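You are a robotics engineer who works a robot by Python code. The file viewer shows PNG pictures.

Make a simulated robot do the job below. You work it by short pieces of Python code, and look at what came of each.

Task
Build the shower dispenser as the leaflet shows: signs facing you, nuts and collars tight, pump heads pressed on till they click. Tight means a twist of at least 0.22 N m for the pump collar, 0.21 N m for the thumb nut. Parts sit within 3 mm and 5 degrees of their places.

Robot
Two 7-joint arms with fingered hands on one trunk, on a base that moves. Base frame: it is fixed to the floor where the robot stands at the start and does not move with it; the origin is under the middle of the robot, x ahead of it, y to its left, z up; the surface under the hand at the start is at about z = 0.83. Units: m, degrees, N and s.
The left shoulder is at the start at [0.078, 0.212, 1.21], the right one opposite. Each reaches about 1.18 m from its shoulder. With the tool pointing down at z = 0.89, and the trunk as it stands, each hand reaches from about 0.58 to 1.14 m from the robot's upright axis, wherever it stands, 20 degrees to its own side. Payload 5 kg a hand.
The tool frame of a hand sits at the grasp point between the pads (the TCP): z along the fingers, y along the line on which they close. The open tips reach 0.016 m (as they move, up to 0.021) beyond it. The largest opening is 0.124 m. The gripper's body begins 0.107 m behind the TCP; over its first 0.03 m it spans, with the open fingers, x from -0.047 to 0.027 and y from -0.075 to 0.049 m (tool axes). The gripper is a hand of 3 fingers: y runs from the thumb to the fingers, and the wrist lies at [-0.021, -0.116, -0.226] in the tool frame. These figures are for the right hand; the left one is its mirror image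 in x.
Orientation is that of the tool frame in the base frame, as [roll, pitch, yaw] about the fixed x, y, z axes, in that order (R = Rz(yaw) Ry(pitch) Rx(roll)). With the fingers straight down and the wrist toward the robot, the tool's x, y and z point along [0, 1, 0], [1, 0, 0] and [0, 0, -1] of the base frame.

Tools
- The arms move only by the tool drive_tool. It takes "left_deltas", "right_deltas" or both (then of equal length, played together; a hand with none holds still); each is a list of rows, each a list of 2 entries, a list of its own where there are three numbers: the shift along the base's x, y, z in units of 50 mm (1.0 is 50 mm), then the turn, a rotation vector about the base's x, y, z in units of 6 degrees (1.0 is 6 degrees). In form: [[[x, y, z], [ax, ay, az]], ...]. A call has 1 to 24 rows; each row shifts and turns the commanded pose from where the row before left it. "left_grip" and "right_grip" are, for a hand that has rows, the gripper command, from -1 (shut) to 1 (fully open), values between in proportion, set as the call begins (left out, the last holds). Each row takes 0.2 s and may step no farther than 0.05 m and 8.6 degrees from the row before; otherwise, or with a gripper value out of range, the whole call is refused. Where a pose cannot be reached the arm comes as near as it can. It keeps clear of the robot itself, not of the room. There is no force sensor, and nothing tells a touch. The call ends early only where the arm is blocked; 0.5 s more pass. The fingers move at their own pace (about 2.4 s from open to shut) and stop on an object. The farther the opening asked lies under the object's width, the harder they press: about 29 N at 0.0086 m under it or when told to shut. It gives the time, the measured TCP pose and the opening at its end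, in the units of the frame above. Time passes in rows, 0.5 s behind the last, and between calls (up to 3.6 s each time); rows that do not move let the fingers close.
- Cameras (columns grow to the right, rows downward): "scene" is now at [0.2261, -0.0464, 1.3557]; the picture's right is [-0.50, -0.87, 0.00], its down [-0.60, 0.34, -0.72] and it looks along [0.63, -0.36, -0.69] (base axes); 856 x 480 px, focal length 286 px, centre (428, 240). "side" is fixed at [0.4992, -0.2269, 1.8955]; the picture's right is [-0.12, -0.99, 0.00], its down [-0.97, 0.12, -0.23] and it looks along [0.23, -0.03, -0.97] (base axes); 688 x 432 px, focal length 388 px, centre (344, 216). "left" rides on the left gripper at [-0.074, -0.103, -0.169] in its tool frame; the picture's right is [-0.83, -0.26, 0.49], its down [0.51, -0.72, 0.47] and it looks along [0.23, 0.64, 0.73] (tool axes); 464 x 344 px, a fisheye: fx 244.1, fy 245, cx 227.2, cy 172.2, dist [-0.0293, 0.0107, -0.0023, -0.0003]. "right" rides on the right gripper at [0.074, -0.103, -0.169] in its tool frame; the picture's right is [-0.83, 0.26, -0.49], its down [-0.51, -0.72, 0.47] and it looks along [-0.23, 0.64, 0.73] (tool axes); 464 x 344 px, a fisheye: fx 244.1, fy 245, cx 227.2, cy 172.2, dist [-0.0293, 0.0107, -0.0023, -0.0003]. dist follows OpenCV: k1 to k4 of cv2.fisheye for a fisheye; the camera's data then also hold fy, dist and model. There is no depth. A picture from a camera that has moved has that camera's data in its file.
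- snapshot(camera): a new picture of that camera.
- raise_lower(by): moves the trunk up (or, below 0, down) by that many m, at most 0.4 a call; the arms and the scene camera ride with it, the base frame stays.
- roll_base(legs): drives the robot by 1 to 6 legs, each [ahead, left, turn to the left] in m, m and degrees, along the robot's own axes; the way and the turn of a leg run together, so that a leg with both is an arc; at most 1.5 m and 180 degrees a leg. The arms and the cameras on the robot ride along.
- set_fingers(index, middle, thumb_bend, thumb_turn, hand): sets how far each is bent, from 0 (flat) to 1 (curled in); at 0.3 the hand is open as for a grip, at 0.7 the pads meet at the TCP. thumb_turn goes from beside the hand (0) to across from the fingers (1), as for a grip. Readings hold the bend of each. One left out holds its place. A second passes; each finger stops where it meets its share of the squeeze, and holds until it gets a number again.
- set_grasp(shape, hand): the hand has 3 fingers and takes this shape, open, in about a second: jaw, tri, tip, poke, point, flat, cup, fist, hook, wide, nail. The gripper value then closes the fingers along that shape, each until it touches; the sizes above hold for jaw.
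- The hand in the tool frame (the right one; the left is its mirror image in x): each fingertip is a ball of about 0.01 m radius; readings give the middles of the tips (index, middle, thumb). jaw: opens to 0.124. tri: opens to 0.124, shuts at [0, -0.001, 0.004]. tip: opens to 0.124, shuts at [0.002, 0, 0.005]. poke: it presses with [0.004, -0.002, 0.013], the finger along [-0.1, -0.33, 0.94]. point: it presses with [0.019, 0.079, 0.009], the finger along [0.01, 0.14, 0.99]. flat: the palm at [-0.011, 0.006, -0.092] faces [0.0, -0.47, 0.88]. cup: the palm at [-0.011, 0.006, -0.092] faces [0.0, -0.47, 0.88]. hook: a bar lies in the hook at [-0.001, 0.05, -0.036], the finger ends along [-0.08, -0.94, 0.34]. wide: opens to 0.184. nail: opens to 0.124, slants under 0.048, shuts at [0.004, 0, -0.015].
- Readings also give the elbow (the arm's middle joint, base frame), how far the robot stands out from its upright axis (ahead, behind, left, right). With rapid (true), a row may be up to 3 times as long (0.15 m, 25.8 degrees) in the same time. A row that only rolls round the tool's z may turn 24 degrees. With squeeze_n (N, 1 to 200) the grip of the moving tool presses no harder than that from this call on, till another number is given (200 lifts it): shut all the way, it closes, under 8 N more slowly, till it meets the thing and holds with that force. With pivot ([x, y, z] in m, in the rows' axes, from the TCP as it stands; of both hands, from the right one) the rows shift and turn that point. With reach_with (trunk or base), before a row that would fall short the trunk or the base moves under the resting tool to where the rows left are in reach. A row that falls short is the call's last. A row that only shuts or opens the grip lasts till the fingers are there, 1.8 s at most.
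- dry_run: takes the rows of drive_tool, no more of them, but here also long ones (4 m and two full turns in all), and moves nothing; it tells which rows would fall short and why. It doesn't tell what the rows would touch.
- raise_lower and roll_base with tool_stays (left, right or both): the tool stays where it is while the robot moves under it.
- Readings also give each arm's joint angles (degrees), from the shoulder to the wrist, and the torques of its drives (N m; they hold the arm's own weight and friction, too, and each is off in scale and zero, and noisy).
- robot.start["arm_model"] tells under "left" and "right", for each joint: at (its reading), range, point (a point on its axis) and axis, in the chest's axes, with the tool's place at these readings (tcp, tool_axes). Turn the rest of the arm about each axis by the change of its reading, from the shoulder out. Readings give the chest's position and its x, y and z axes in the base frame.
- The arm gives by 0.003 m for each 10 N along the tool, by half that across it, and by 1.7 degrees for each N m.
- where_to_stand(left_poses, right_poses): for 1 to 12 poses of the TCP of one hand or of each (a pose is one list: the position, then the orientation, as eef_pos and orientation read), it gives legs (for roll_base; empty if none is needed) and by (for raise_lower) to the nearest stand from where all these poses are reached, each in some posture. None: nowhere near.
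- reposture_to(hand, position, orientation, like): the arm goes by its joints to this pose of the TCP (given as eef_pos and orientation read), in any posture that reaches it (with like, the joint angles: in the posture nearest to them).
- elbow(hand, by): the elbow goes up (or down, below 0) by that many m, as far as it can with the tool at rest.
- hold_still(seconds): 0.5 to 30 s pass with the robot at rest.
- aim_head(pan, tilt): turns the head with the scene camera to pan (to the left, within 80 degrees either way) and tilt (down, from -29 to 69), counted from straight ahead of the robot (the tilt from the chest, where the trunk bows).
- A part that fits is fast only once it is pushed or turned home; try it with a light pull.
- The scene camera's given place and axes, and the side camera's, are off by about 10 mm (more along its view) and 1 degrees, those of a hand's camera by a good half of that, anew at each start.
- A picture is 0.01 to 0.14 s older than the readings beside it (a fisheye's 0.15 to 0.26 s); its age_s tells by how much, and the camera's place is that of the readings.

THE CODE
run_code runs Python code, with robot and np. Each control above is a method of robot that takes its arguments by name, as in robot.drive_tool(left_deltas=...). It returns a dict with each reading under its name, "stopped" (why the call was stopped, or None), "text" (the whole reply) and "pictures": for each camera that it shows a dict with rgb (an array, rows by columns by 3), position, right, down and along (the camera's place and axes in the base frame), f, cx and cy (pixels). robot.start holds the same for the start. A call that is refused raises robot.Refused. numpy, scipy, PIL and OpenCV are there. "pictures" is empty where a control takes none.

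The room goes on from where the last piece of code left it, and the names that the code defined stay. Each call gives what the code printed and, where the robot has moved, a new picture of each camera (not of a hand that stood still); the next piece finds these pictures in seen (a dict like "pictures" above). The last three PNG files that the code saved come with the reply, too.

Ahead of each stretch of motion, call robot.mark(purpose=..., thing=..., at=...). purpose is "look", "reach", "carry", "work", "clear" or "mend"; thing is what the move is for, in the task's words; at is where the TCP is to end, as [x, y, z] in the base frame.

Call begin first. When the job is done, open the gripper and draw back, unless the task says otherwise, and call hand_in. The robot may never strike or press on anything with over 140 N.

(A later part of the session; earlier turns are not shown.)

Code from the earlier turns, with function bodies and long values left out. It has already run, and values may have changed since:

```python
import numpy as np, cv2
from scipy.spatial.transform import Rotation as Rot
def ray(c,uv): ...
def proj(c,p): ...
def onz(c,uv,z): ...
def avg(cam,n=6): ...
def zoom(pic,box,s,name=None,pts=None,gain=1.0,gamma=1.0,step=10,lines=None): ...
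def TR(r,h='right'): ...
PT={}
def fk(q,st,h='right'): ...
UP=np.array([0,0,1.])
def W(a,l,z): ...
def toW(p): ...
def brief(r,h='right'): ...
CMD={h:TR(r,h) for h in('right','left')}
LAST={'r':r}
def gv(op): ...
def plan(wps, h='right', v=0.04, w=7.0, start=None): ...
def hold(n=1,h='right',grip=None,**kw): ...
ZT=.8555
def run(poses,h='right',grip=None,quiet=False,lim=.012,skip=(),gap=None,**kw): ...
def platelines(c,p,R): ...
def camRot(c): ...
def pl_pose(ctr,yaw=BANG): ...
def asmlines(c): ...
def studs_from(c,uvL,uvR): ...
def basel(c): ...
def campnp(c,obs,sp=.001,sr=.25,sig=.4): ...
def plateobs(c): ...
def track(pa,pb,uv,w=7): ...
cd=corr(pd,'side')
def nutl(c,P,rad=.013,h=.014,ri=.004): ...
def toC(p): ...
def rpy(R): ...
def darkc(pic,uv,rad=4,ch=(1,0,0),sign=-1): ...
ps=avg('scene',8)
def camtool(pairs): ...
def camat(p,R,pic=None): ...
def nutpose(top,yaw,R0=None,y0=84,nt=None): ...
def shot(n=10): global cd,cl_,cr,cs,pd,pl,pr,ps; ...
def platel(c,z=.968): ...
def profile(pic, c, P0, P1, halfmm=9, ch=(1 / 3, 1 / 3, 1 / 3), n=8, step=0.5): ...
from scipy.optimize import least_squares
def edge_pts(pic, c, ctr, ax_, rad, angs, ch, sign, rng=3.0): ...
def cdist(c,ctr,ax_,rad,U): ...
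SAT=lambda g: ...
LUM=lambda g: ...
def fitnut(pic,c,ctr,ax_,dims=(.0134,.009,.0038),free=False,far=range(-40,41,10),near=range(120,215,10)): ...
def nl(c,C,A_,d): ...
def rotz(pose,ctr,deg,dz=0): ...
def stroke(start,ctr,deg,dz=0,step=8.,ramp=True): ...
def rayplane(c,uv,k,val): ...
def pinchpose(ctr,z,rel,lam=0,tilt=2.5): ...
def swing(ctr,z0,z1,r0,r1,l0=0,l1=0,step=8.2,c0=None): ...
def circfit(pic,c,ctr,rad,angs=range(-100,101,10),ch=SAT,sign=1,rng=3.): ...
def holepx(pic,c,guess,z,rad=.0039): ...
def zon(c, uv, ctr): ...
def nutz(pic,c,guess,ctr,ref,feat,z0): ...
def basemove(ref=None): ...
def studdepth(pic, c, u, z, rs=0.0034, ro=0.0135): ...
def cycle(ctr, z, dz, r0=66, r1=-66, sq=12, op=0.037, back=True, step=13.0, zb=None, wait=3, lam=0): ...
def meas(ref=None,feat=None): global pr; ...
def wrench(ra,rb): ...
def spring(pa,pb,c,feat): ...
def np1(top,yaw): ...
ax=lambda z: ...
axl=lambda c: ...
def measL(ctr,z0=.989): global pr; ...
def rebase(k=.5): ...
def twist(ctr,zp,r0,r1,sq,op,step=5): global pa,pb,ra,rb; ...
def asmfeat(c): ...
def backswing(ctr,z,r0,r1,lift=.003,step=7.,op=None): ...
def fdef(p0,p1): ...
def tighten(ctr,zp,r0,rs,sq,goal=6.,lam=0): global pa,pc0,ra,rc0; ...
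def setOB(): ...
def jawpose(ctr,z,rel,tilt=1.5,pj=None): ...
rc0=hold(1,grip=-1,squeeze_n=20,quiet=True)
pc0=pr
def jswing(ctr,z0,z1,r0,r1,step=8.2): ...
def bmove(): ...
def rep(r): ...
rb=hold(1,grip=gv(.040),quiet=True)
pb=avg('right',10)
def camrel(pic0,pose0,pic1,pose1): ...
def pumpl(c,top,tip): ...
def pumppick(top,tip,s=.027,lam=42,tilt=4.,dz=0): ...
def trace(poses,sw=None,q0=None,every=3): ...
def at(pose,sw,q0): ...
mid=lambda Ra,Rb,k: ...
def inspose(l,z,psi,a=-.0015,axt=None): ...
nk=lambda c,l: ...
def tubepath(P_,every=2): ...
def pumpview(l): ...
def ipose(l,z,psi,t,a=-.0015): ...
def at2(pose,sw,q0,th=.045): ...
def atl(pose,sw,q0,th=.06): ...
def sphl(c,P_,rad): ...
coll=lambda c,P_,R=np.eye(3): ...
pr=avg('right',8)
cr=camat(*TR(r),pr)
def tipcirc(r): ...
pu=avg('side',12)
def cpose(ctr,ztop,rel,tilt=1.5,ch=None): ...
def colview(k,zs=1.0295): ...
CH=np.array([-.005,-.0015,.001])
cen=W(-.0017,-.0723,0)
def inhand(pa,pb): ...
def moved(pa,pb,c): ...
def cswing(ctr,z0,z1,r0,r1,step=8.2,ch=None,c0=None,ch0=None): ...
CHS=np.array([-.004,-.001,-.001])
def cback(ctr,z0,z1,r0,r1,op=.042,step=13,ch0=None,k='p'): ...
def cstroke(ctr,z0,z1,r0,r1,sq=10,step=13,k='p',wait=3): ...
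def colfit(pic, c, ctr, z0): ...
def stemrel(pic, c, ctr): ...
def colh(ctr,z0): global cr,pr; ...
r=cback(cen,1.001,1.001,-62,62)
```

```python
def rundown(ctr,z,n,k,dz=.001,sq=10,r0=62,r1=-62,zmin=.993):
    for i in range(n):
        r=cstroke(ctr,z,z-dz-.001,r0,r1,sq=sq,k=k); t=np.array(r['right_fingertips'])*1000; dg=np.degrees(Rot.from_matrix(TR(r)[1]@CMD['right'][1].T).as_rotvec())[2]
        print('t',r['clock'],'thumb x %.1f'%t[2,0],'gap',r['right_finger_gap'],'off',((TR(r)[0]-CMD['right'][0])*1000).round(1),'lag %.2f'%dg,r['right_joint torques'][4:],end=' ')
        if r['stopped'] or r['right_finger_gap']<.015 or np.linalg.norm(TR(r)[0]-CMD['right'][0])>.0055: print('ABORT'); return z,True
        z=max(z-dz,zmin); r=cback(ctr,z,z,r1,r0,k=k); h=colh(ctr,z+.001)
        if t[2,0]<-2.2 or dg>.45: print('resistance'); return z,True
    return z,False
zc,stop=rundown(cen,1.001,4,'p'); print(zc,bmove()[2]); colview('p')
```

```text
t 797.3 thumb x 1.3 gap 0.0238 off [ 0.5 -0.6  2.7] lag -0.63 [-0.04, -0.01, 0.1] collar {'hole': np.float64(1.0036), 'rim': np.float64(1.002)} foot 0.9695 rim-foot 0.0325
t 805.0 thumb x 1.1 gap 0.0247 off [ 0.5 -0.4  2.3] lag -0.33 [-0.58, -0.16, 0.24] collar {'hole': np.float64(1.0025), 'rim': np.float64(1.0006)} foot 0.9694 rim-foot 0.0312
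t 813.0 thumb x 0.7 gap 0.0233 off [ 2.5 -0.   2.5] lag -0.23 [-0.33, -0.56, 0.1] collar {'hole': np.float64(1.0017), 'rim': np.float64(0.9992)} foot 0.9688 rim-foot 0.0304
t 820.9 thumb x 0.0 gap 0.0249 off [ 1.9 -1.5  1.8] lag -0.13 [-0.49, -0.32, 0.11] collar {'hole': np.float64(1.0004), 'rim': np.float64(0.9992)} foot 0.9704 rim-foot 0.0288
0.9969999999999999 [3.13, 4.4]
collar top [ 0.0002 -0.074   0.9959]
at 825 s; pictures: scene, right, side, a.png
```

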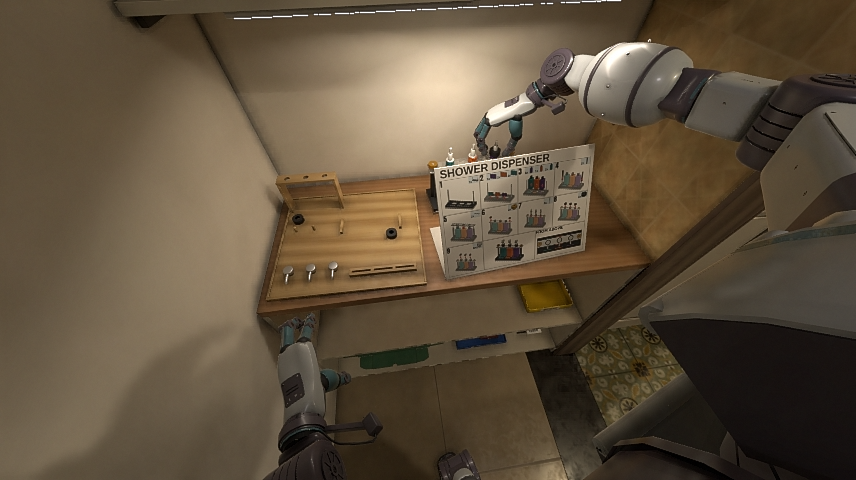

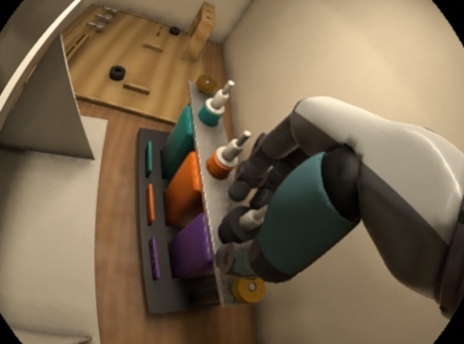

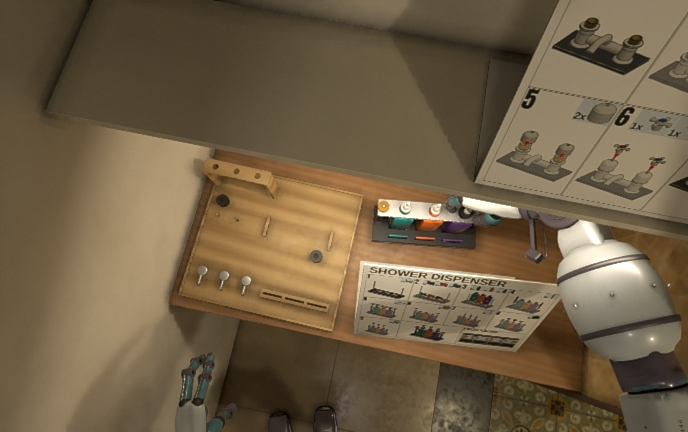

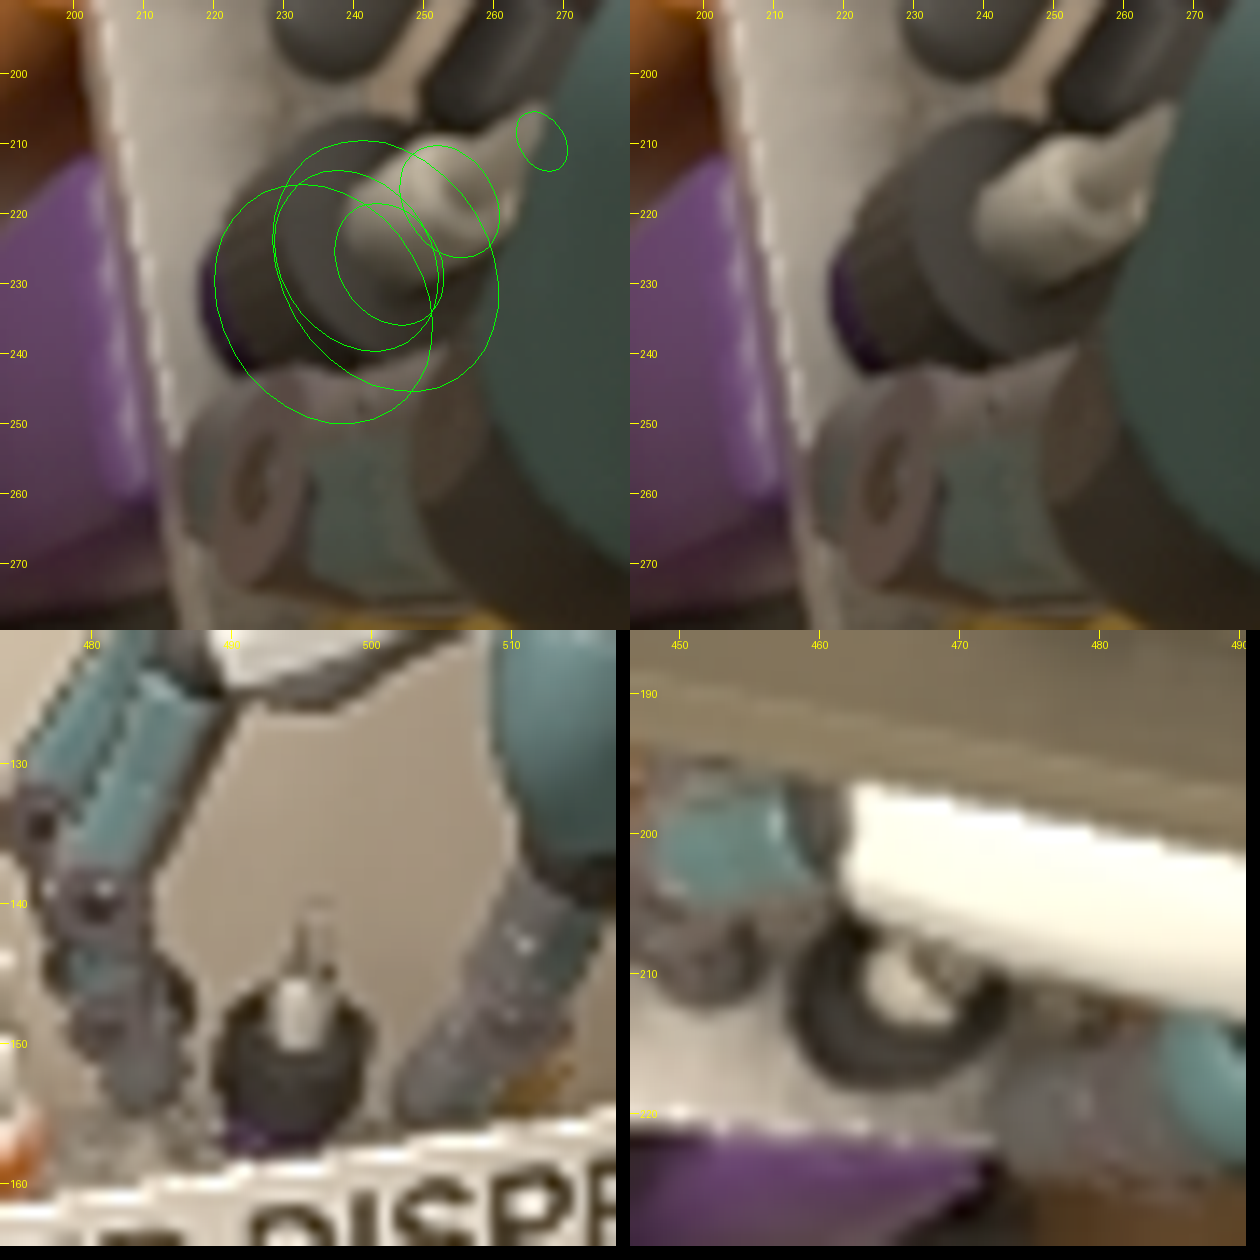

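```python
pdA=pu
def bmove(feat=((384,205.7),(376,238),(397,237),(425,239),(487.3,213.5))):
    p_=avg('side',8); o=[track(pdA,p_,uv,5) for uv in feat]; return [np.round(q-uv,2).tolist() if sc>.9 else None for (q,sc),uv in zip(o,feat)]
print(bmove()); brief(LAST['r'])
zc,stop=rundown(cen,zc,3,'p'); print(zc,bmove()); brief(LAST['r']); colview('p')
```

```text
[[-0.02, -0.01], None, [0.02, -0.03], [0.17, 0.04], None]
stopped: None | t 824.8 | pos [0.6985, -0.5493, 0.997] [178.4, -0.1, 140.1] gap 0.0416 bend [0.57, 0.56, 0.57, 1.0]
  q [78.7, 69.3, -80.9, 72.9, 119.7, -55.1, -60.5] elbow [0.2039, -0.6475, 1.3062] chest [-0.0085, -0.0002, 1.3746] pitch 8.7
  clear {'leaf': 0.07, 'shelf': 0.073, 'back': 0.076, 'right': 0.079} sw 94
t 829.0 thumb x 1.2 gap 0.024 off [ 1.7 -0.4  0.8] lag -0.43 [-0.76, -0.56, 0.07] collar {'hole': np.float64(0.9995), 'rim': np.float64(0.998)} foot 0.9703 rim-foot 0.0277
t 837.0 thumb x 1.5 gap 0.0244 off [ 0.4 -0.1  2.4] lag -0.03 [-0.58, -0.25, 0.21] collar {'hole': np.float64(0.9979), 'rim': np.float64(0.9976)} foot 0.9714 rim-foot 0.0262
t 845.1 thumb x 0.3 gap 0.0253 off [ 2.9 -1.5  0.9] lag -0.13 [-0.44, -0.87, 0.11] collar {'hole': np.float64(0.9972), 'rim': np.float64(0.997)} foot 0.9709 rim-foot 0.0261
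0.9939999999999999 [[-0.02, 0.01], [0.0, 0.28], [0.01, -0.03], [0.14, 0.05], None]
stopped: None | t 849.0 | pos [0.6978, -0.5485, 0.9954] [178.5, 0.1, 140.3] gap 0.0438 bend [0.57, 0.56, 0.56, 1.0]
  q [75.0, 69.3, -75.3, 73.4, 117.1, -56.1, -59.6] elbow [0.2001, -0.6478, 1.2991] chest [-0.0092, -0.0002, 1.374] pitch 9.1
  clear {'leaf': 0.067, 'shelf': 0.078, 'back': 0.079, 'right': 0.079} sw 92
collar top [-0.0007 -0.0733  0.9944]
at 849 s; pictures: scene, side, a.png
```

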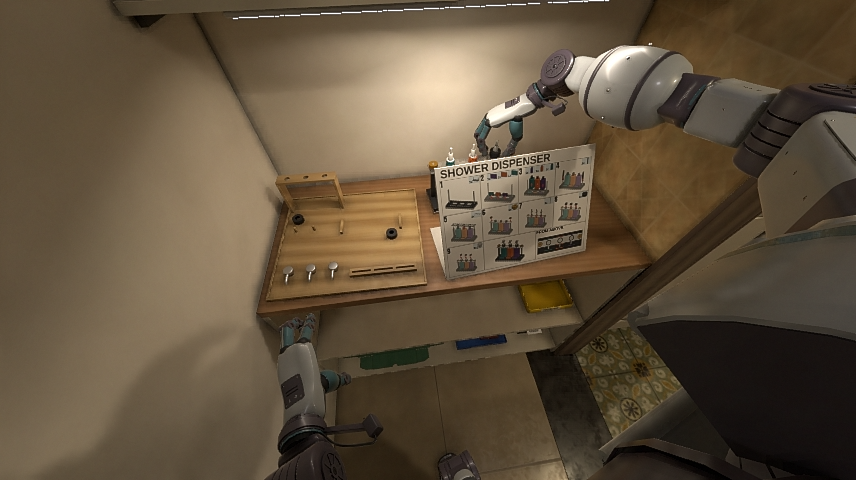

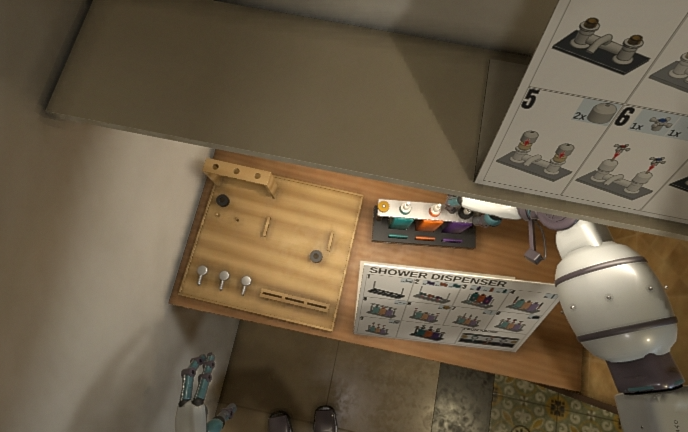

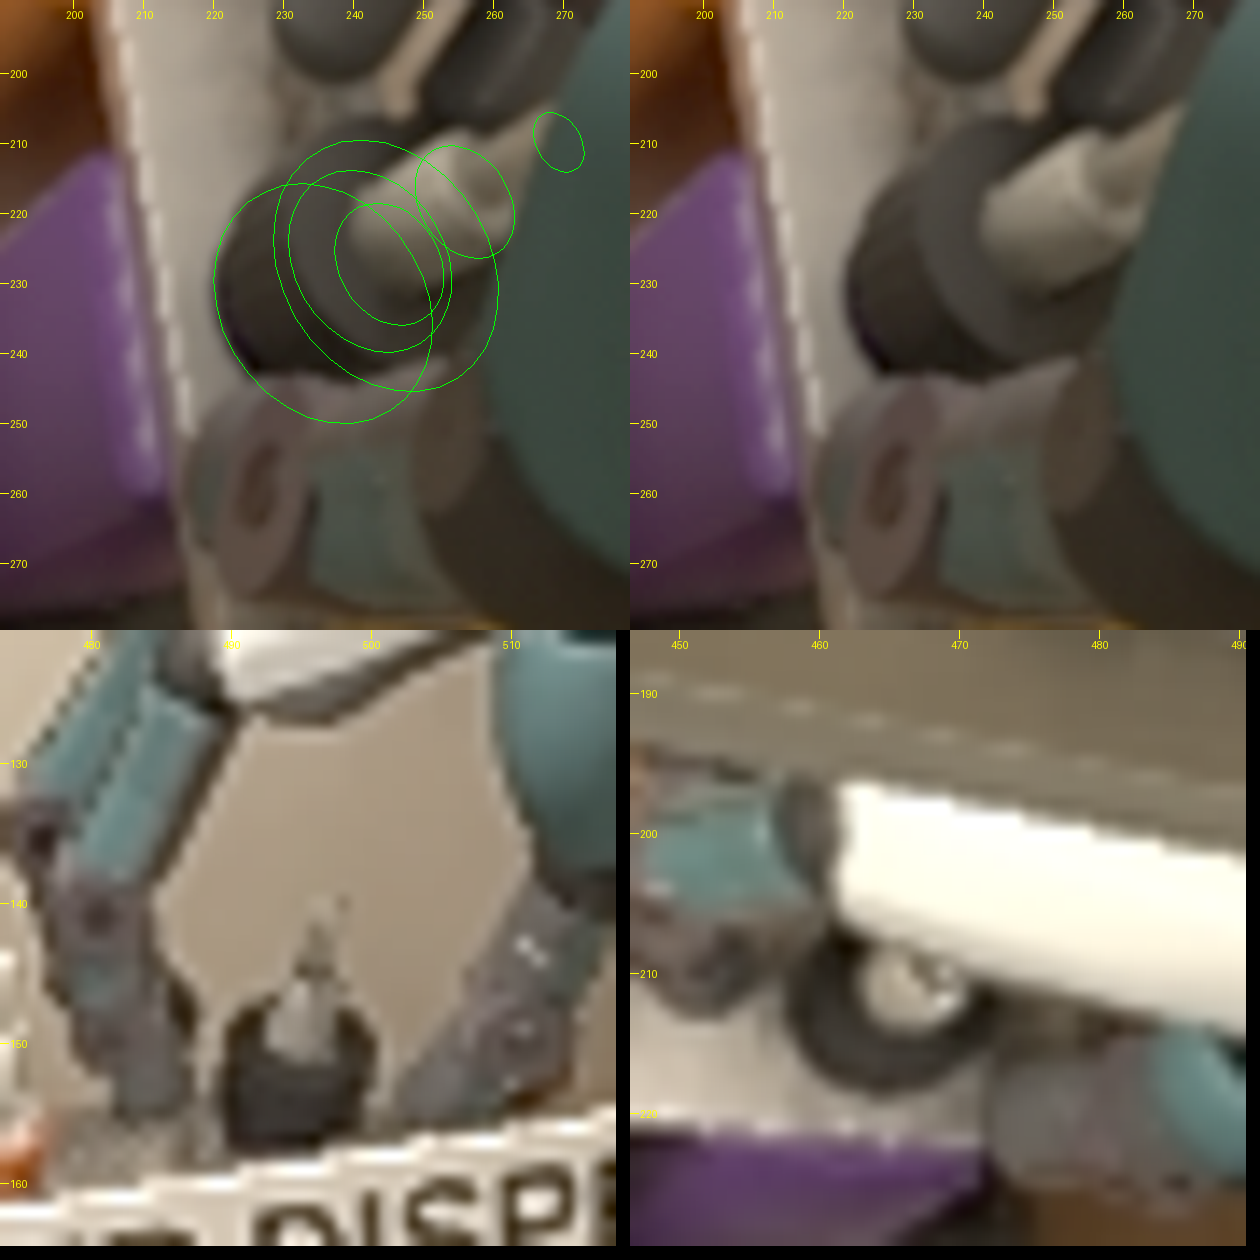

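```python
def gauge(ra,pa,k,op=.042):
    global rb,pb
    rb=hold(1,grip=gv(op),quiet=True,skip=('pump'+k.upper(),)); pb=avg('right',10); wrench(ra,rb)
    c=camat(*CMD['right']); ob=[]
    pts=[W(-.0015,l,z) for l in (.072,0,-.072) for z in (1.029,.995)]+[W(0,.125,.986),W(0,-.125,.986),W(.021,.138,.972),W(-.021,.138,.972),W(-.021,-.138,.972)]+[W(-.05,l,.865) for l in (-.097,-.047,.025,.047,.097)]+[W(-.061,-.139,ZT),W(-.061,.139,ZT),W(.036,.139,ZT),PT['tray BR'],PT['foot BL'],PT['leaf TL'],PT['colA'],PT['head1'],PT['head3']]
    uvs=[(proj(c,P_),P_) for P_ in pts]
    g=cv2.goodFeaturesToTrack(np.sqrt(pa['rgb'].mean(2)).astype(np.float32),40,.03,18,blockSize=7)
    for u in g[:,0]:
        if all(np.linalg.norm(u-v)>10 for v,_ in uvs):
            o,d=ray(c,u)
            if d[2]<-.35: uvs.append((u,onz(c,u,.86)))
    for u,P_ in uvs:
        if 22<u[0]<440 and 22<u[1]<322 and np.hypot(u[0]-227,u[1]-172)<235 and not (u[0]>200 and 80<u[1]<298) and not (u[0]>385 and u[1]>80):
            u2,sc=track(pa,pb,u,8)
            if sc>.95: ob.append((P_,u2))
    print('n',len(ob),end=' '); c2=campnp(c,ob,sp=.01,sr=2,sig=.15)
    cam=np.degrees(Rot.from_matrix(camRot(c2)@camRot(c).T).as_rotvec())[2]
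    qa=np.array(ra['right_joint angles']);qb=np.array(rb['right_joint angles']); fkd=np.degrees(Rot.from_matrix(fk(qb,rb)[1]@fk(qa,ra)[1].T).as_rotvec())[2]
    print('spring-back: camera %.2f, joints %.2f deg'%(cam,fkd)); return -cam
ra=cstroke(cen,.9955,.9935,62,-44,sq=13); rep(ra); pa=avg('right',10); sb=gauge(ra,pa,'p'); print(bmove())
```

```text
gap 0.0201 tips [[7.9, 12.7, 3.1], [-16.1, 23.1, 5.8], [1.0, -21.9, 4.2]] off [5.7 3.6 2.4] [ 0.04 -0.58  0.57] [-0.87, -2.21, 0.0] None
dtau [-3.79 11.76 -2.02 -4.06 -0.15 -2.69 -0.35] F [-8.1 -7.3 -0.4] Mz -0.11 +- 0.10
n 9 pnp [-5.8 -5.3 -4.3] [-0.29  0.84 -0.9 ] res [-0.2  0.3  0.1 -0.4 -0.3 -0.3 -1.1 -0.2  0.   0.2 -1.   0.7  1.3  0.1  1.3 -0.4 -0.2  0. ]
spring-back: camera -0.90, joints -0.64 deg
[[0.09, 0.03], [0.26, 0.0], [-0.24, 0.01], [-0.5, 0.0], None]
at 854 s; pictures: scene, right, side
```

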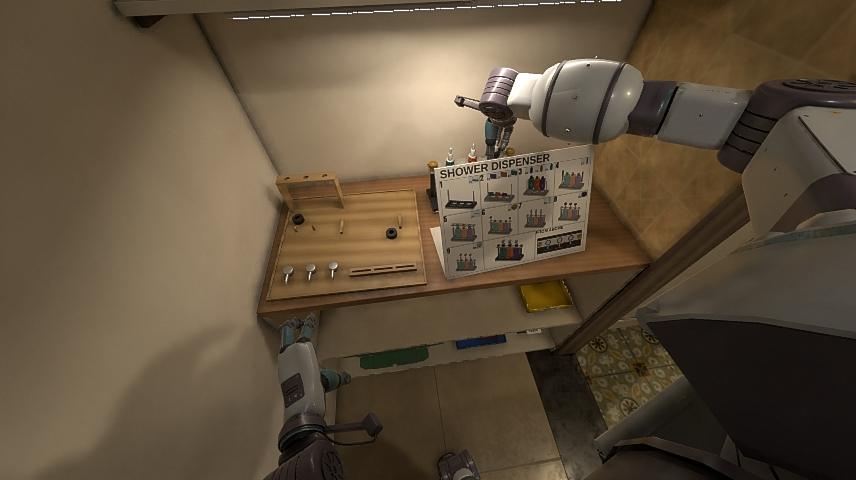

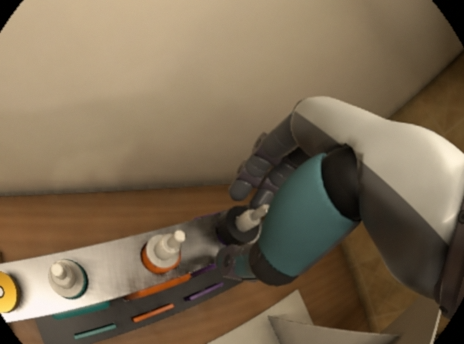

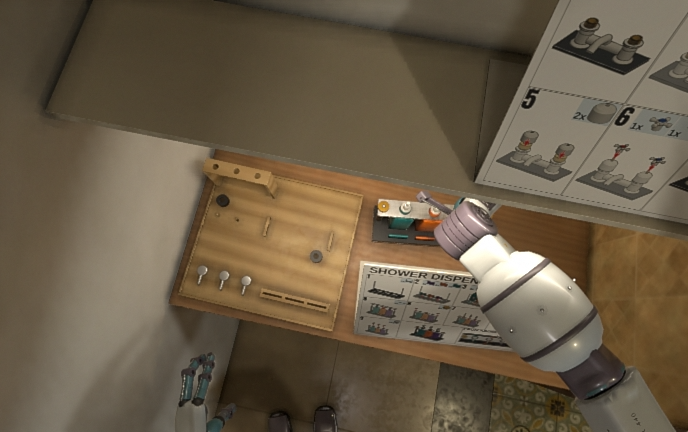

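```python
CHT=np.array([-.002,-.001,-.001])
def cfinal_grip(ctr,z,rfrom,r0,k,sq=20):
    global rc0,pc0
    P_=cswing(ctr,CMD['right'][0][2]+.001,z,rfrom,r0,step=10,ch=CHT,ch0=CHS)
    r=run(P_,quiet=True,rapid=True,lim=.008,skip=('pump'+k.upper(),)); rep(r)
    rc0=hold(1,grip=-1,squeeze_n=sq,quiet=True,skip=('pump'+k.upper(),)); rep(rc0); print(tipcirc(rc0))
def ctwist(ctr,z,r0,r1,k,dx=0,dx0=0):
    global ra,pa
    ra=run(cswing(ctr,z,z,r0,r1,step=5,ch=CHT-[dx,0,0],ch0=CHT-[dx0,0,0]),quiet=True,lim=.008,skip=('pump'+k.upper(),)); rep(ra); print(tipcirc(ra),bmove()); pa=avg('right',10)
cfinal_grip(cen,.995,-44,12,'p')
ctwist(cen,.995,12,-2,'p',dx=.001)
zoom(pa,(190,170,300,280),7,'a.png',gamma=.7)
```

```text
gap 0.0421 tips [[8.6, 31.1, 5.0], [-15.1, 31.1, 4.9], [0.7, -32.1, 3.5]] off [-1.  -2.9  0.6] [-0.2  -0.   -0.23] [0.01, 1.36, 0.37] None
gap 0.0243 tips [[8.3, 19.4, 5.2], [-16.3, 19.5, 6.1], [-0.4, -26.3, 2.9]] off [-0.5 -2.4  0.5] [-0.1  -0.   -0.33] [0.05, 1.16, 0.33] None
(array([-0.0041, -0.0019]), np.float64(0.024657192924548193))
gap 0.0216 tips [[10.1, 17.8, 5.6], [-15.8, 19.9, 5.3], [-5.7, -25.5, 3.3]] off [ 0.9 -0.4  1.9] [ 0.19 -0.05  0.27] [-0.27, 0.93, 0.47] None
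(array([-0.0045, -0.0014]), np.float64(0.024122318806038188)) [[-0.03, -0.0], [0.04, 0.18], [0.0, 0.01], [-0.56, -0.0], None]
at 859 s; pictures: scene, right, side, a.png
```

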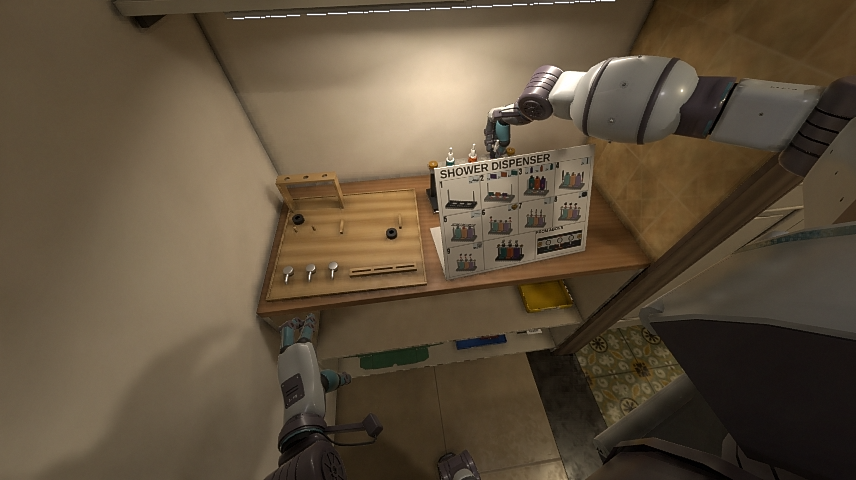

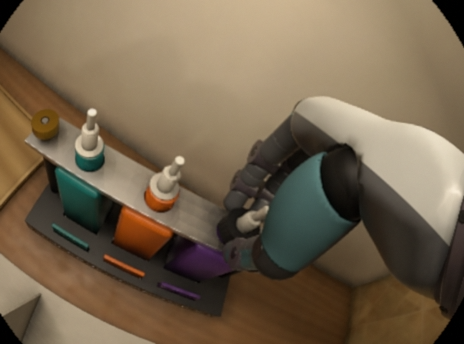

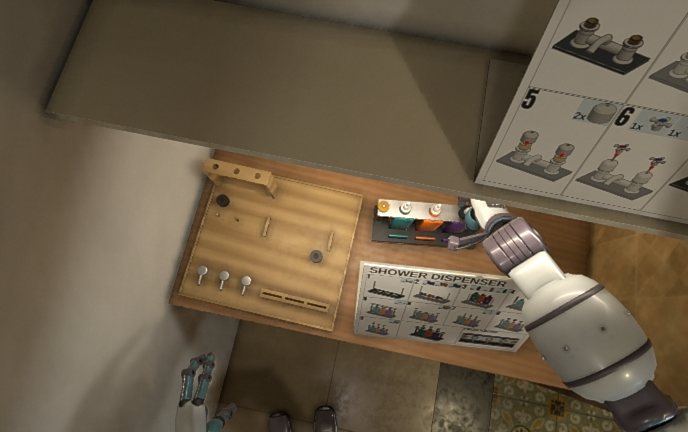

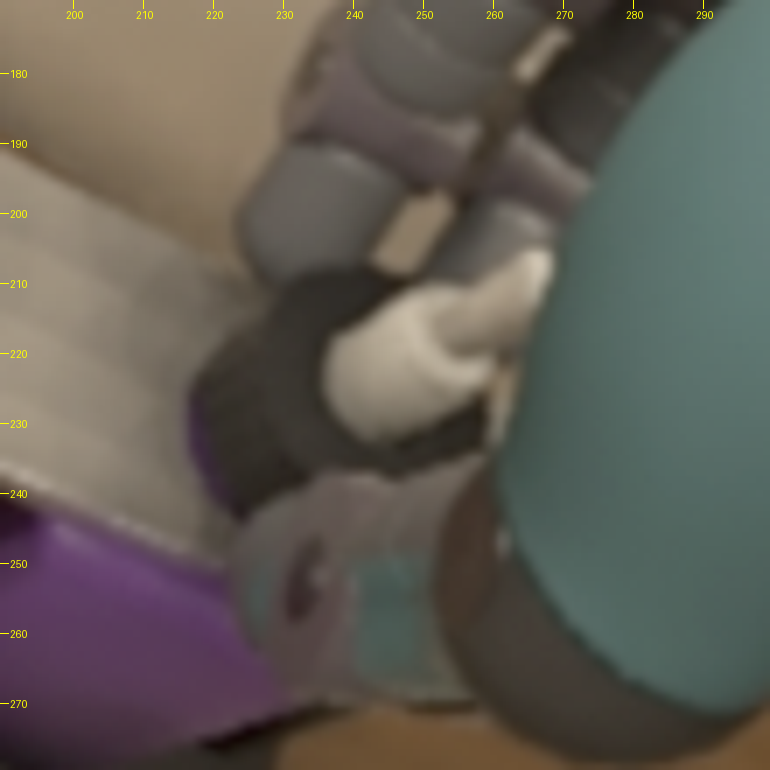

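```python
sb=gauge(ra,pa,'p'); rep(rb); print(bmove()); print(ra['right_joint angles'],rb['right_joint angles'])
```

```text
dtau [-0.07  2.05 -1.43 -0.13  0.02 -0.28  0.07] F [-0.7 -0.6 -0.6] Mz -0.14 +- 0.11
n 31 pnp [-0.2 -0.5 -0.1] [-0.04 -0.   -0.3 ] res [ 0.   0.   0.1 -0.1  0.  -0.1 -0.2  0.   0.   0.1  0.1  0.   0.  -0.  -0.5 -0.1 -0.2  0.3  0.1  0.1  0.1  0.  -0.   0.1 -0.1 -0.   0.2  0.1 -0.1
 -0.1 -0.1 -0.   0.  -0.  -0.1 -0.1  0.1 -0.1 -0.2 -0.1  0.3  0.3  0.  -0.  -0.   0.1  0.  -0.1 -0.2 -0.2  0.1  0.  -0.  -0.2  0.7  0.1 -0.  -0.
 -0.1  0.1 -0.   0. ]
spring-back: camera -0.30, joints -0.40 deg
gap 0.0433 tips [[8.6, 30.4, 4.6], [-16.0, 30.9, 4.5], [-1.9, -33.1, 3.5]] off [ 0.8 -0.7  1.9] [ 0.29 -0.07 -0.13] [-0.29, 1.21, 0.4] None
[[-0.03, 0.0], [0.05, 0.18], [0.0, 0.01], [-0.61, 0.0], None]
[78.7, 74.6, -83.9, 95.0, 55.3, -47.4, 48.1] [78.7, 74.5, -83.8, 95.0, 55.1, -47.7, 48.6]
at 860 s; pictures: scene, right, side
```

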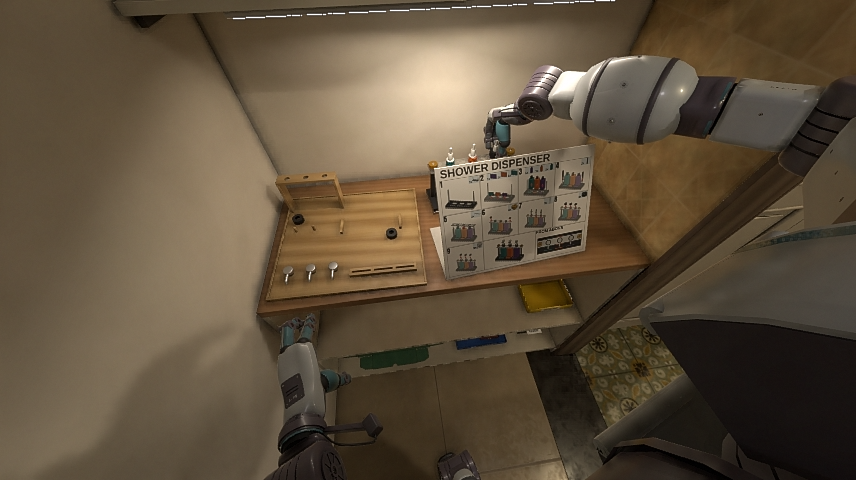

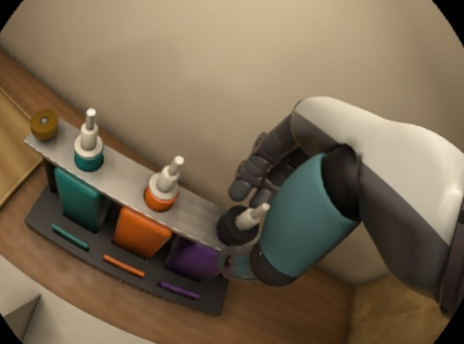

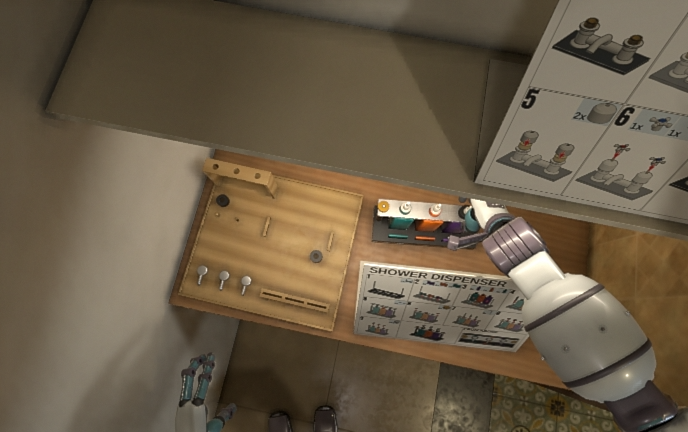

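```python
for i in range(5):
    s_=robot.snapshot(camera='right'); print(s_.get('clock'),s_.get('right_joint torques'),s_.get('right_joint angles'),s_.get('right_fingertips'),s_.get('right_bend'))
print(s_['text'][:1500]); print(LAST['r']['text'][:3000])
```

```text
None None None None None
None None None None None
None None None None None
None None None None None
None None None None None
taken
clock: 860.0
left_eef_pos: [0.3787, 0.0738, 0.9133]
left_orientation: [151.0, 17.0, 94.9]
left_finger_gap: 0.1236
left_shape: jaw
left_bend: [0.3, 0.3, 0.3, 0.97]
left_fingertips: [[-0.0098, 0.0721, 0.0036], [0.0147, 0.0719, 0.0052], [-0.0001, -0.0718, 0.002]]
left_joint angles: [-34.1, -14.5, -9.6, 141.3, -3.4, -32.5, 3.6]
left_joint torques: [-5.47, -4.9, -6.01, 19.19, 0.57, 2.32, -0.19]
left_elbow: [-0.278, 0.0846, 1.0105]
right_eef_pos: [0.7024, -0.5496, 0.9959]
right_orientation: [178.5, -0.3, 76.3]
right_finger_gap: 0.0433
right_shape: jaw
right_bend: [0.56, 0.56, 0.55, 1.0]
right_fingertips: [[0.0086, 0.0304, 0.0046], [-0.016, 0.0309, 0.0045], [-0.0019, -0.0331, 0.0035]]
right_joint angles: [78.7, 74.5, -83.8, 95.0, 55.1, -47.7, 48.6]
right_joint torques: [28.56, 15.01, 14.09, 0.43, -0.29, 1.21, 0.4]
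right_elbow: [0.1657, -0.6636, 1.319]
right joints allow a turn about the tool's z of: [150.0, -180.0]
trunk travel left (down, up): [-0.555, 0.008]
robot x, y, heading: [-0.0019, 0.0003, -0.1]
stands out: [0.776, 0.355, 0.292, 0.739]
chest position: [-0.0081, -0.0006, 1.3756]
chest axes: [[0.9879, 0.0, -0.1548], [0.0, 1.0, 0.0], [0.1548, 0.0, 0.9879]]
head pan, tilt: [-27.1, 52.1]
at 860 s; pictures: none, as the robot has not moved
```

```python
def tq(n=5,show=True):
    T=[];Q=[];F=[]
    for i in range(n):
        r=robot.hold_still(seconds=.5); T.append(r['right_joint torques']); Q.append(r['right_joint angles']); F.append(np.array(r['right_fingertips'])[:,0])
    LAST['r']=r; T=np.array(T,float);Q=np.array(Q,float)
    if show: print('tau',T.mean(0).round(2),'sd',T.std(0).round(2),'q',Q.mean(0).round(2),'sd',Q.std(0).round(2),'tips x',(np.mean(F,0)*1000).round(1),r['right_bend'],r['clock'])
    o=dict(r); o['right_joint torques']=T.mean(0).tolist(); o['right_joint angles']=Q.mean(0).tolist(); return o
t0=tq(5)
```

```text
tau [28.43 15.97 13.49  0.74 -0.29  1.22  0.36] sd [0.26 0.35 0.29 0.24 0.06 0.03 0.01] q [ 78.7  74.5 -83.8  95.   55.1 -47.7  48.6] sd [0. 0. 0. 0. 0. 0. 0.] tips x [  8.9 -16.   -1.4] [0.56, 0.56, 0.55, 1.0] 862.5
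at 863 s; pictures: scene, side
```

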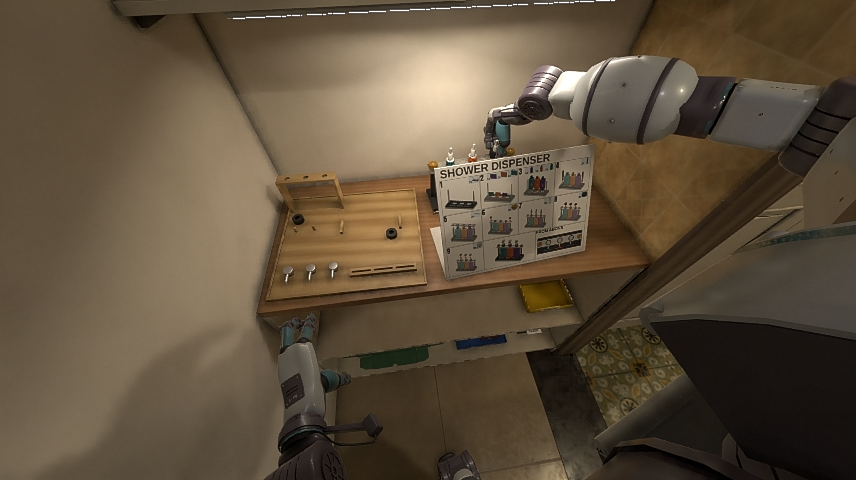

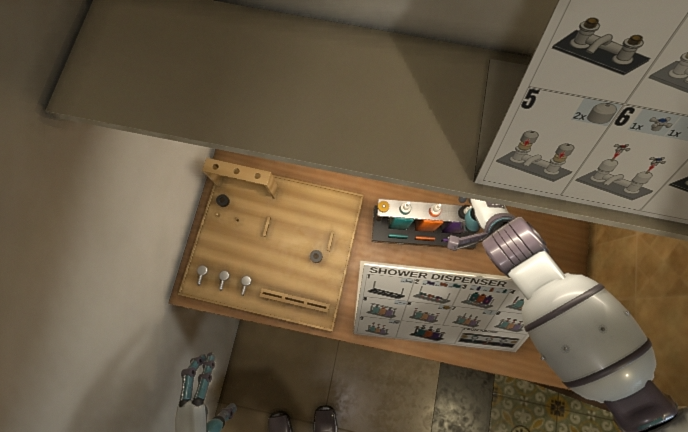

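```python
def feats(c,pic):
    pts=[W(-.0015,l,z) for l in (.072,0,-.072) for z in (1.029,.995)]+[W(0,.125,.986),W(0,-.125,.986),W(.021,.138,.972),W(-.021,.138,.972),W(-.021,-.138,.972)]+[W(-.05,l,.865) for l in (-.097,-.047,.025,.047,.097)]+[W(-.061,-.139,ZT),W(-.061,.139,ZT),W(.036,.139,ZT),PT['tray BR'],PT['foot BL'],PT['colA'],PT['head1'],PT['head3']]
    return [(proj(c,P_),P_[2]) for P_ in pts if (lambda u:22<u[0]<440 and 22<u[1]<322 and np.hypot(u[0]-227,u[1]-172)<235 and not (u[0]>200 and 80<u[1]<298) and not (u[0]>385 and u[1]>80))(proj(c,P_))]
import io,contextlib
def camlag(pic0,pose0,pic1,pose1):
    c0=camat(*pose0); c1=camat(*pose1); ob=[]
    for uv,z in feats(c0,pic0):
        P_=onz(c0,uv,z); g=proj(c1,P_)
        if not(22<g[0]<440 and 22<g[1]<322): continue
        M=cv2.getAffineTransform(np.float32([uv,np.add(uv,(5,0)),np.add(uv,(0,5))]),np.float32([proj(c1,onz(c0,u,z)) for u in (uv,np.add(uv,(5,0)),np.add(uv,(0,5)))]))
        u2,sc=track({'rgb':cv2.warpAffine(pic0['rgb'],M,(464,344),flags=cv2.INTER_CUBIC)},pic1,g,8)
        if sc>.9: ob.append((P_,u2))
    with contextlib.redirect_stdout(io.StringIO()): c2=campnp(c1,ob,sp=.01,sr=2,sig=.15)
    return np.degrees(Rot.from_matrix(camRot(c2)@camRot(c1).T).as_rotvec()).round(2),len(ob)
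def twistest(r,r0,ctr):
    # side force from the wrist's and elbow's torques, twist about the part's axis from the last joint
    q=np.array(r['right_joint angles'],float); p,R,P,A=fk(q,r); o=np.array([ctr[0],ctr[1],p[2]-.004]); J=np.r_[np.cross(A,o-P).T,A.T]
    dt=np.array(r['right_joint torques'])-np.array(r0['right_joint torques']); sg=np.array([1.5,2,1.2,1,.12,.12,.03])
    M=np.r_[J.T/sg[:,None],np.diag([.05,.05,.05,1/.02,1/.02,.2])]; x=np.linalg.lstsq(M,np.r_[dt/sg,np.zeros(6)],rcond=None)[0]
    return 'dtau567 %s F(tool) %s twist %.2f'%(dt[4:].round(2),(R.T@x[:3]).round(1),-x[5]),-x[5],np.linalg.norm(x[:2])
ref=(pb,CMD['right']); sk=('pumpP',)
rc=hold(1,grip=-1,squeeze_n=25,quiet=True,skip=sk); rep(rc); print(twistest(rc,t0,cen)[0],camlag(*ref,avg('right',10),CMD['right']))
cur=-2
for r1 in (-8,-14,-20,-26):
    ra=run(cswing(cen,.995,.995,cur,r1,step=4,ch=CHT-[.001,0,0]),quiet=True,lim=.008,skip=sk); cur=r1; rep(ra); pa=avg('right',10); tx,T_,F_=twistest(ra,t0,cen)
    print('   ',r1,tx,camlag(*ref,pa,CMD['right']),tipcirc(ra)[0].round(4),ra['right_bend'],bmove()[0])
    if F_>7.5 or T_>.34 or ra['right_finger_gap']<.016: break
zoom(pa,(190,170,300,280),7,'a.png',gamma=.7)
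```

```text
gap 0.0245 tips [[9.2, 20.1, 5.2], [-16.1, 20.3, 4.9], [-0.4, -24.8, 3.2]] off [ 0.9 -0.7  1.6] [ 0.29 -0.07 -0.23] [-0.21, 1.2, 0.41] None
dtau567 [ 0.08 -0.02  0.05] F(tool) [ 0.  -1.1 -1.8] twist 0.06 (array([ 0.01, -0.05,  0.03]), 16)
gap 0.0234 tips [[9.2, 20.3, 4.7], [-15.6, 19.9, 3.3], [-0.8, -22.5, 3.3]] off [ 0.7 -2.2  0.9] [ 0.19 -0.07 -0.03] [-0.35, 1.01, 0.26] None
    -8 dtau567 [-0.06 -0.21 -0.1 ] F(tool) [-1.  -1.3 -1.7] twist -0.06 (array([ 0.05, -1.11, -0.08]), 14) [-0.0029  0.0006] [0.63, 0.63, 0.62, 1.0] [-0.02, -0.01]
gap 0.0223 tips [[9.2, 20.3, 4.7], [-15.6, 20.6, 4.8], [-3.2, -23.4, 2.8]] off [ 1.7 -0.5  0.5] [-0.09  0.04  0.07] [-0.51, 0.77, 0.46] None
    -14 dtau567 [-0.22 -0.45  0.1 ] F(tool) [-1.6  0.1 -0.7] twist 0.22 (array([ 0.39, -2.36,  0.82]), 12) [-0.0034  0.0003] [0.64, 0.63, 0.62, 1.0] [-0.01, 0.0]
gap 0.0223 tips [[8.9, 18.1, 5.0], [-15.3, 21.1, 5.2], [-4.0, -23.5, 3.0]] off [ 1.2 -2.   1.4] [-0.02 -0.22  0.37] [-0.96, 0.44, 0.54] None
    -20 dtau567 [-0.67 -0.78  0.18] F(tool) [-3.2  1.8 -1.2] twist 0.37 (array([ 0.64, -3.78,  1.53]), 8) [-0.0057 -0.0002] [0.64, 0.63, 0.62, 1.0] [-0.02, -0.01]
at 867 s; pictures: scene, right, side, a.png
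```

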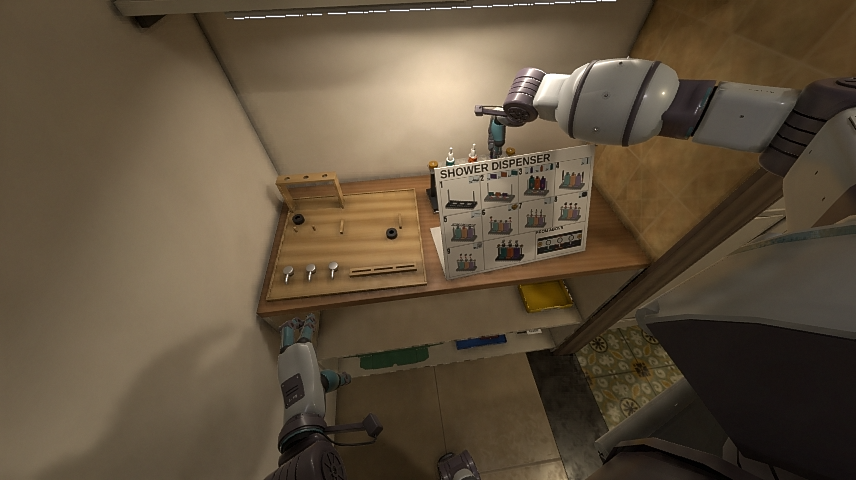

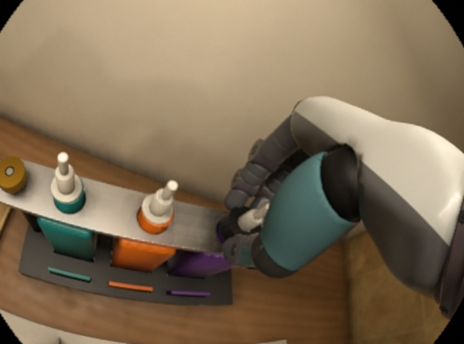

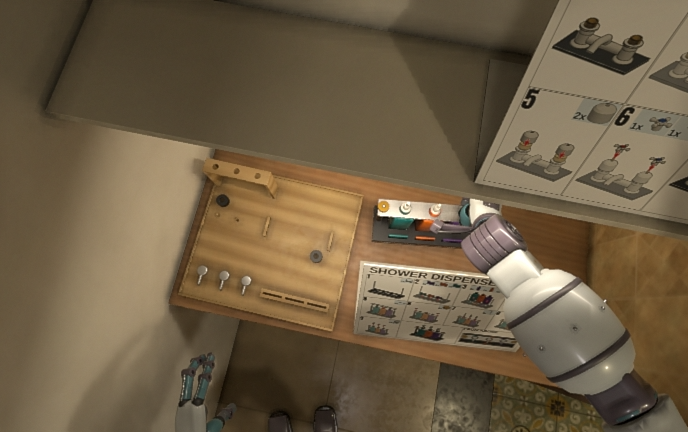

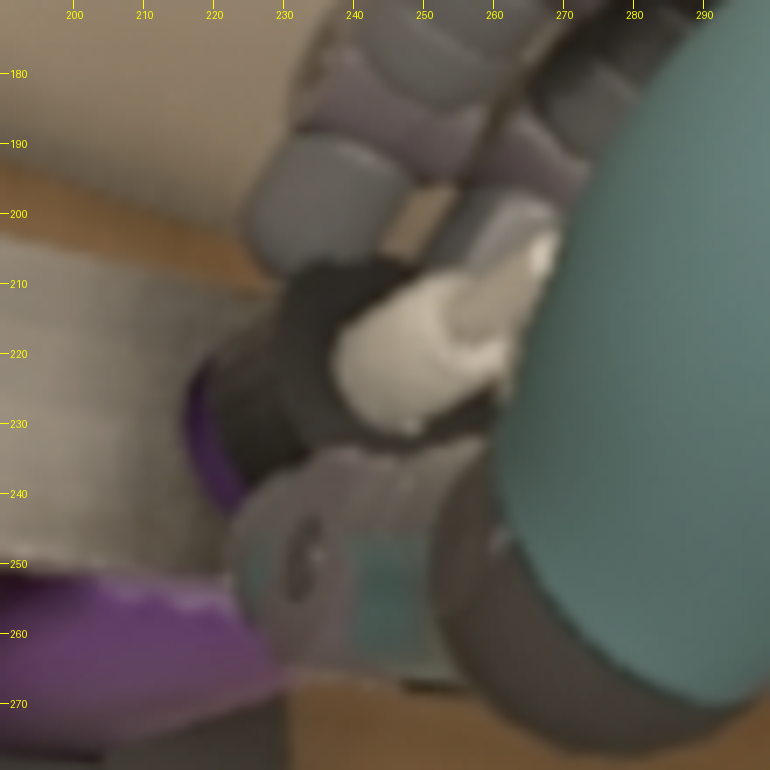

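```python
ta=tq(4); pa=avg('right',10); sb=gauge(ta,pa,'p'); tb=tq(3); print(twistest(ta,tb,cen)[0]); print(bmove())
```

```text
tau [29.66 19.13 13.3  -1.35 -0.86  0.5   0.64] sd [0.25 1.02 0.08 0.43 0.1  0.07 0.05] q [ 77.6  72.2 -82.2  96.8  45.5 -60.   69.5] sd [0.   0.   0.   0.   0.   0.   0.07] tips x [  8.7 -15.3  -1.2] [0.64, 0.63, 0.62, 1.0] 869.1
dtau [-0.09  3.28 -0.17 -2.37 -0.15 -0.29  0.32] F [ 1.2 -1.8 -1. ] Mz -0.42 +- 0.10
n 22 pnp [-0.  -0.6  0.9] [ 0.08 -0.29 -0.63] res [ 0.3  0.2  0.3 -0.1 -0.6 -0.   0.3 -0.1 -0.1  0.4  0.3  0.1 -0.5  0.   0.2  0.1  0.1  0.4 -1.3  1.7  0.5 -0.5 -0.  -0.2  0.  -0.3  0.2 -0.4  0.3
 -0.3  0.2 -0.3  0.1 -0.3 -0.   0.3 -0.   0.5  0.3 -0.5 -0.2 -0.8 -0.2 -0. ]
spring-back: camera -0.63, joints -0.78 deg
tau [29.58 16.28 13.51  1.21 -0.64  0.89  0.29] sd [0.12 0.24 0.55 0.28 0.03 0.03 0.03] q [ 77.6  72.1 -82.1  96.8  45.3 -60.6  70.2] sd [0. 0. 0. 0. 0. 0. 0.] tips x [  7.3 -16.2   0.1] [0.56, 0.56, 0.56, 1.0] 872.1
dtau567 [-0.23 -0.39  0.35] F(tool) [-0.9  2.1  1.4] twist 0.48
[[-0.03, 0.01], None, [-0.0, 0.02], [-0.5, 0.0], None]
at 872 s; pictures: scene, right, side
```

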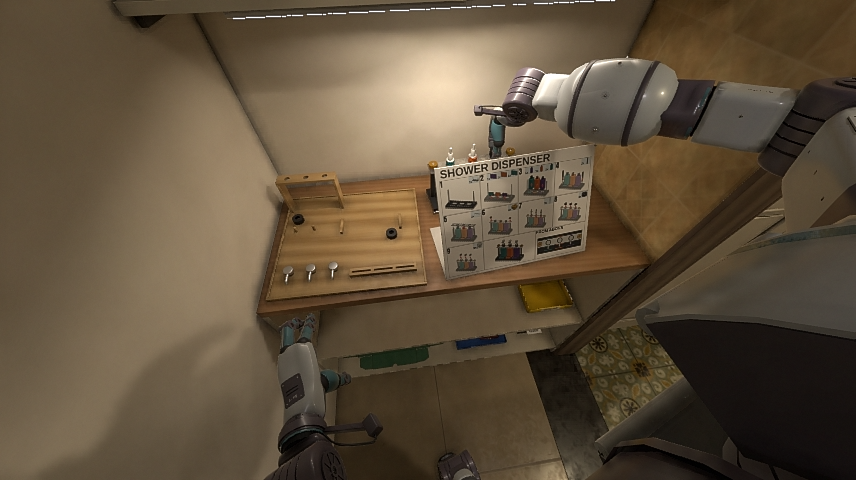

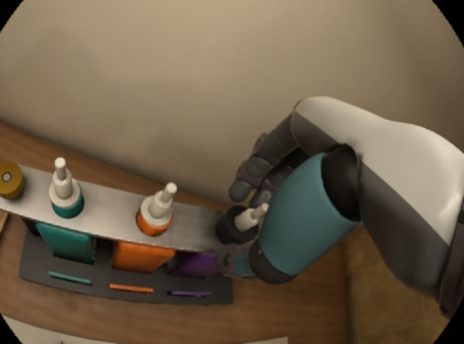

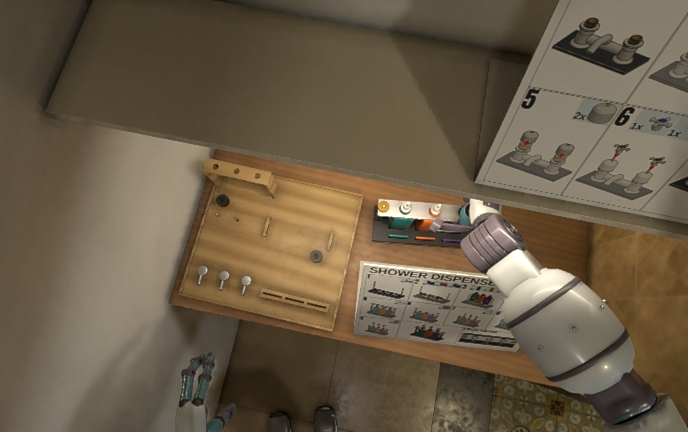

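```python
NR=onz(cd,(487.3,213.5),.986)*[1,1,0]; print(toW(NR)); NR=W(.0002,-.1248,0)
PJ=np.array([-.003,.0003,.004]); p0,R0=CMD['right']
s=jawpose(NR,.9832,12)
robot.mark(purpose='reach',thing='right thumb nut',at=s[0].tolist())
P1=plan([(p0+UP*.02,mid(R0,s[1],.3),.008,6),(s[0]+UP*.027,s[1],.016,6),(s[0]+UP*.012,s[1],.01)])
r=run(P1,grip=gv(.042),skip=('pumpP','studR'),lim=.008); shot(8)
print(toW(onz(cr,darkc(pr,proj(cr,NR+UP*.986),3,(0,0,1),1),.986)).round(4))
zoom(pr,(180,170,300,280),7,'a.png',lines=nutl(cr,NR+UP*.9858,.0135,.01),gamma=.8)
```

```text
[ 0.0001 -0.1254  0.    ]
guard n 10 q [78, 78, -83, 89, 75, -39, 17] err 0.0 {}
stopped: None | t 874.6 | pos [0.6911, -0.6035, 1.0002] [178.5, 0.2, 90.1] gap 0.043 bend [0.56, 0.56, 0.56, 1.0]
  q [78.3, 77.5, -83.3, 88.5, 74.9, -39.0, 17.0] elbow [0.1408, -0.6702, 1.3258] chest [-0.0084, -0.0006, 1.3759] pitch 8.8
  clear {'leaf': 0.07, 'shelf': 0.094, 'back': 0.058, 'right': 0.069} sw 97
  off cmd mm [ 0.3 -3.1  1. ] deg [-0.2  -0.   -0.33]
[ 0.0018 -0.1267  0.986 ]
at 875 s; pictures: scene, right, side, a.png
```

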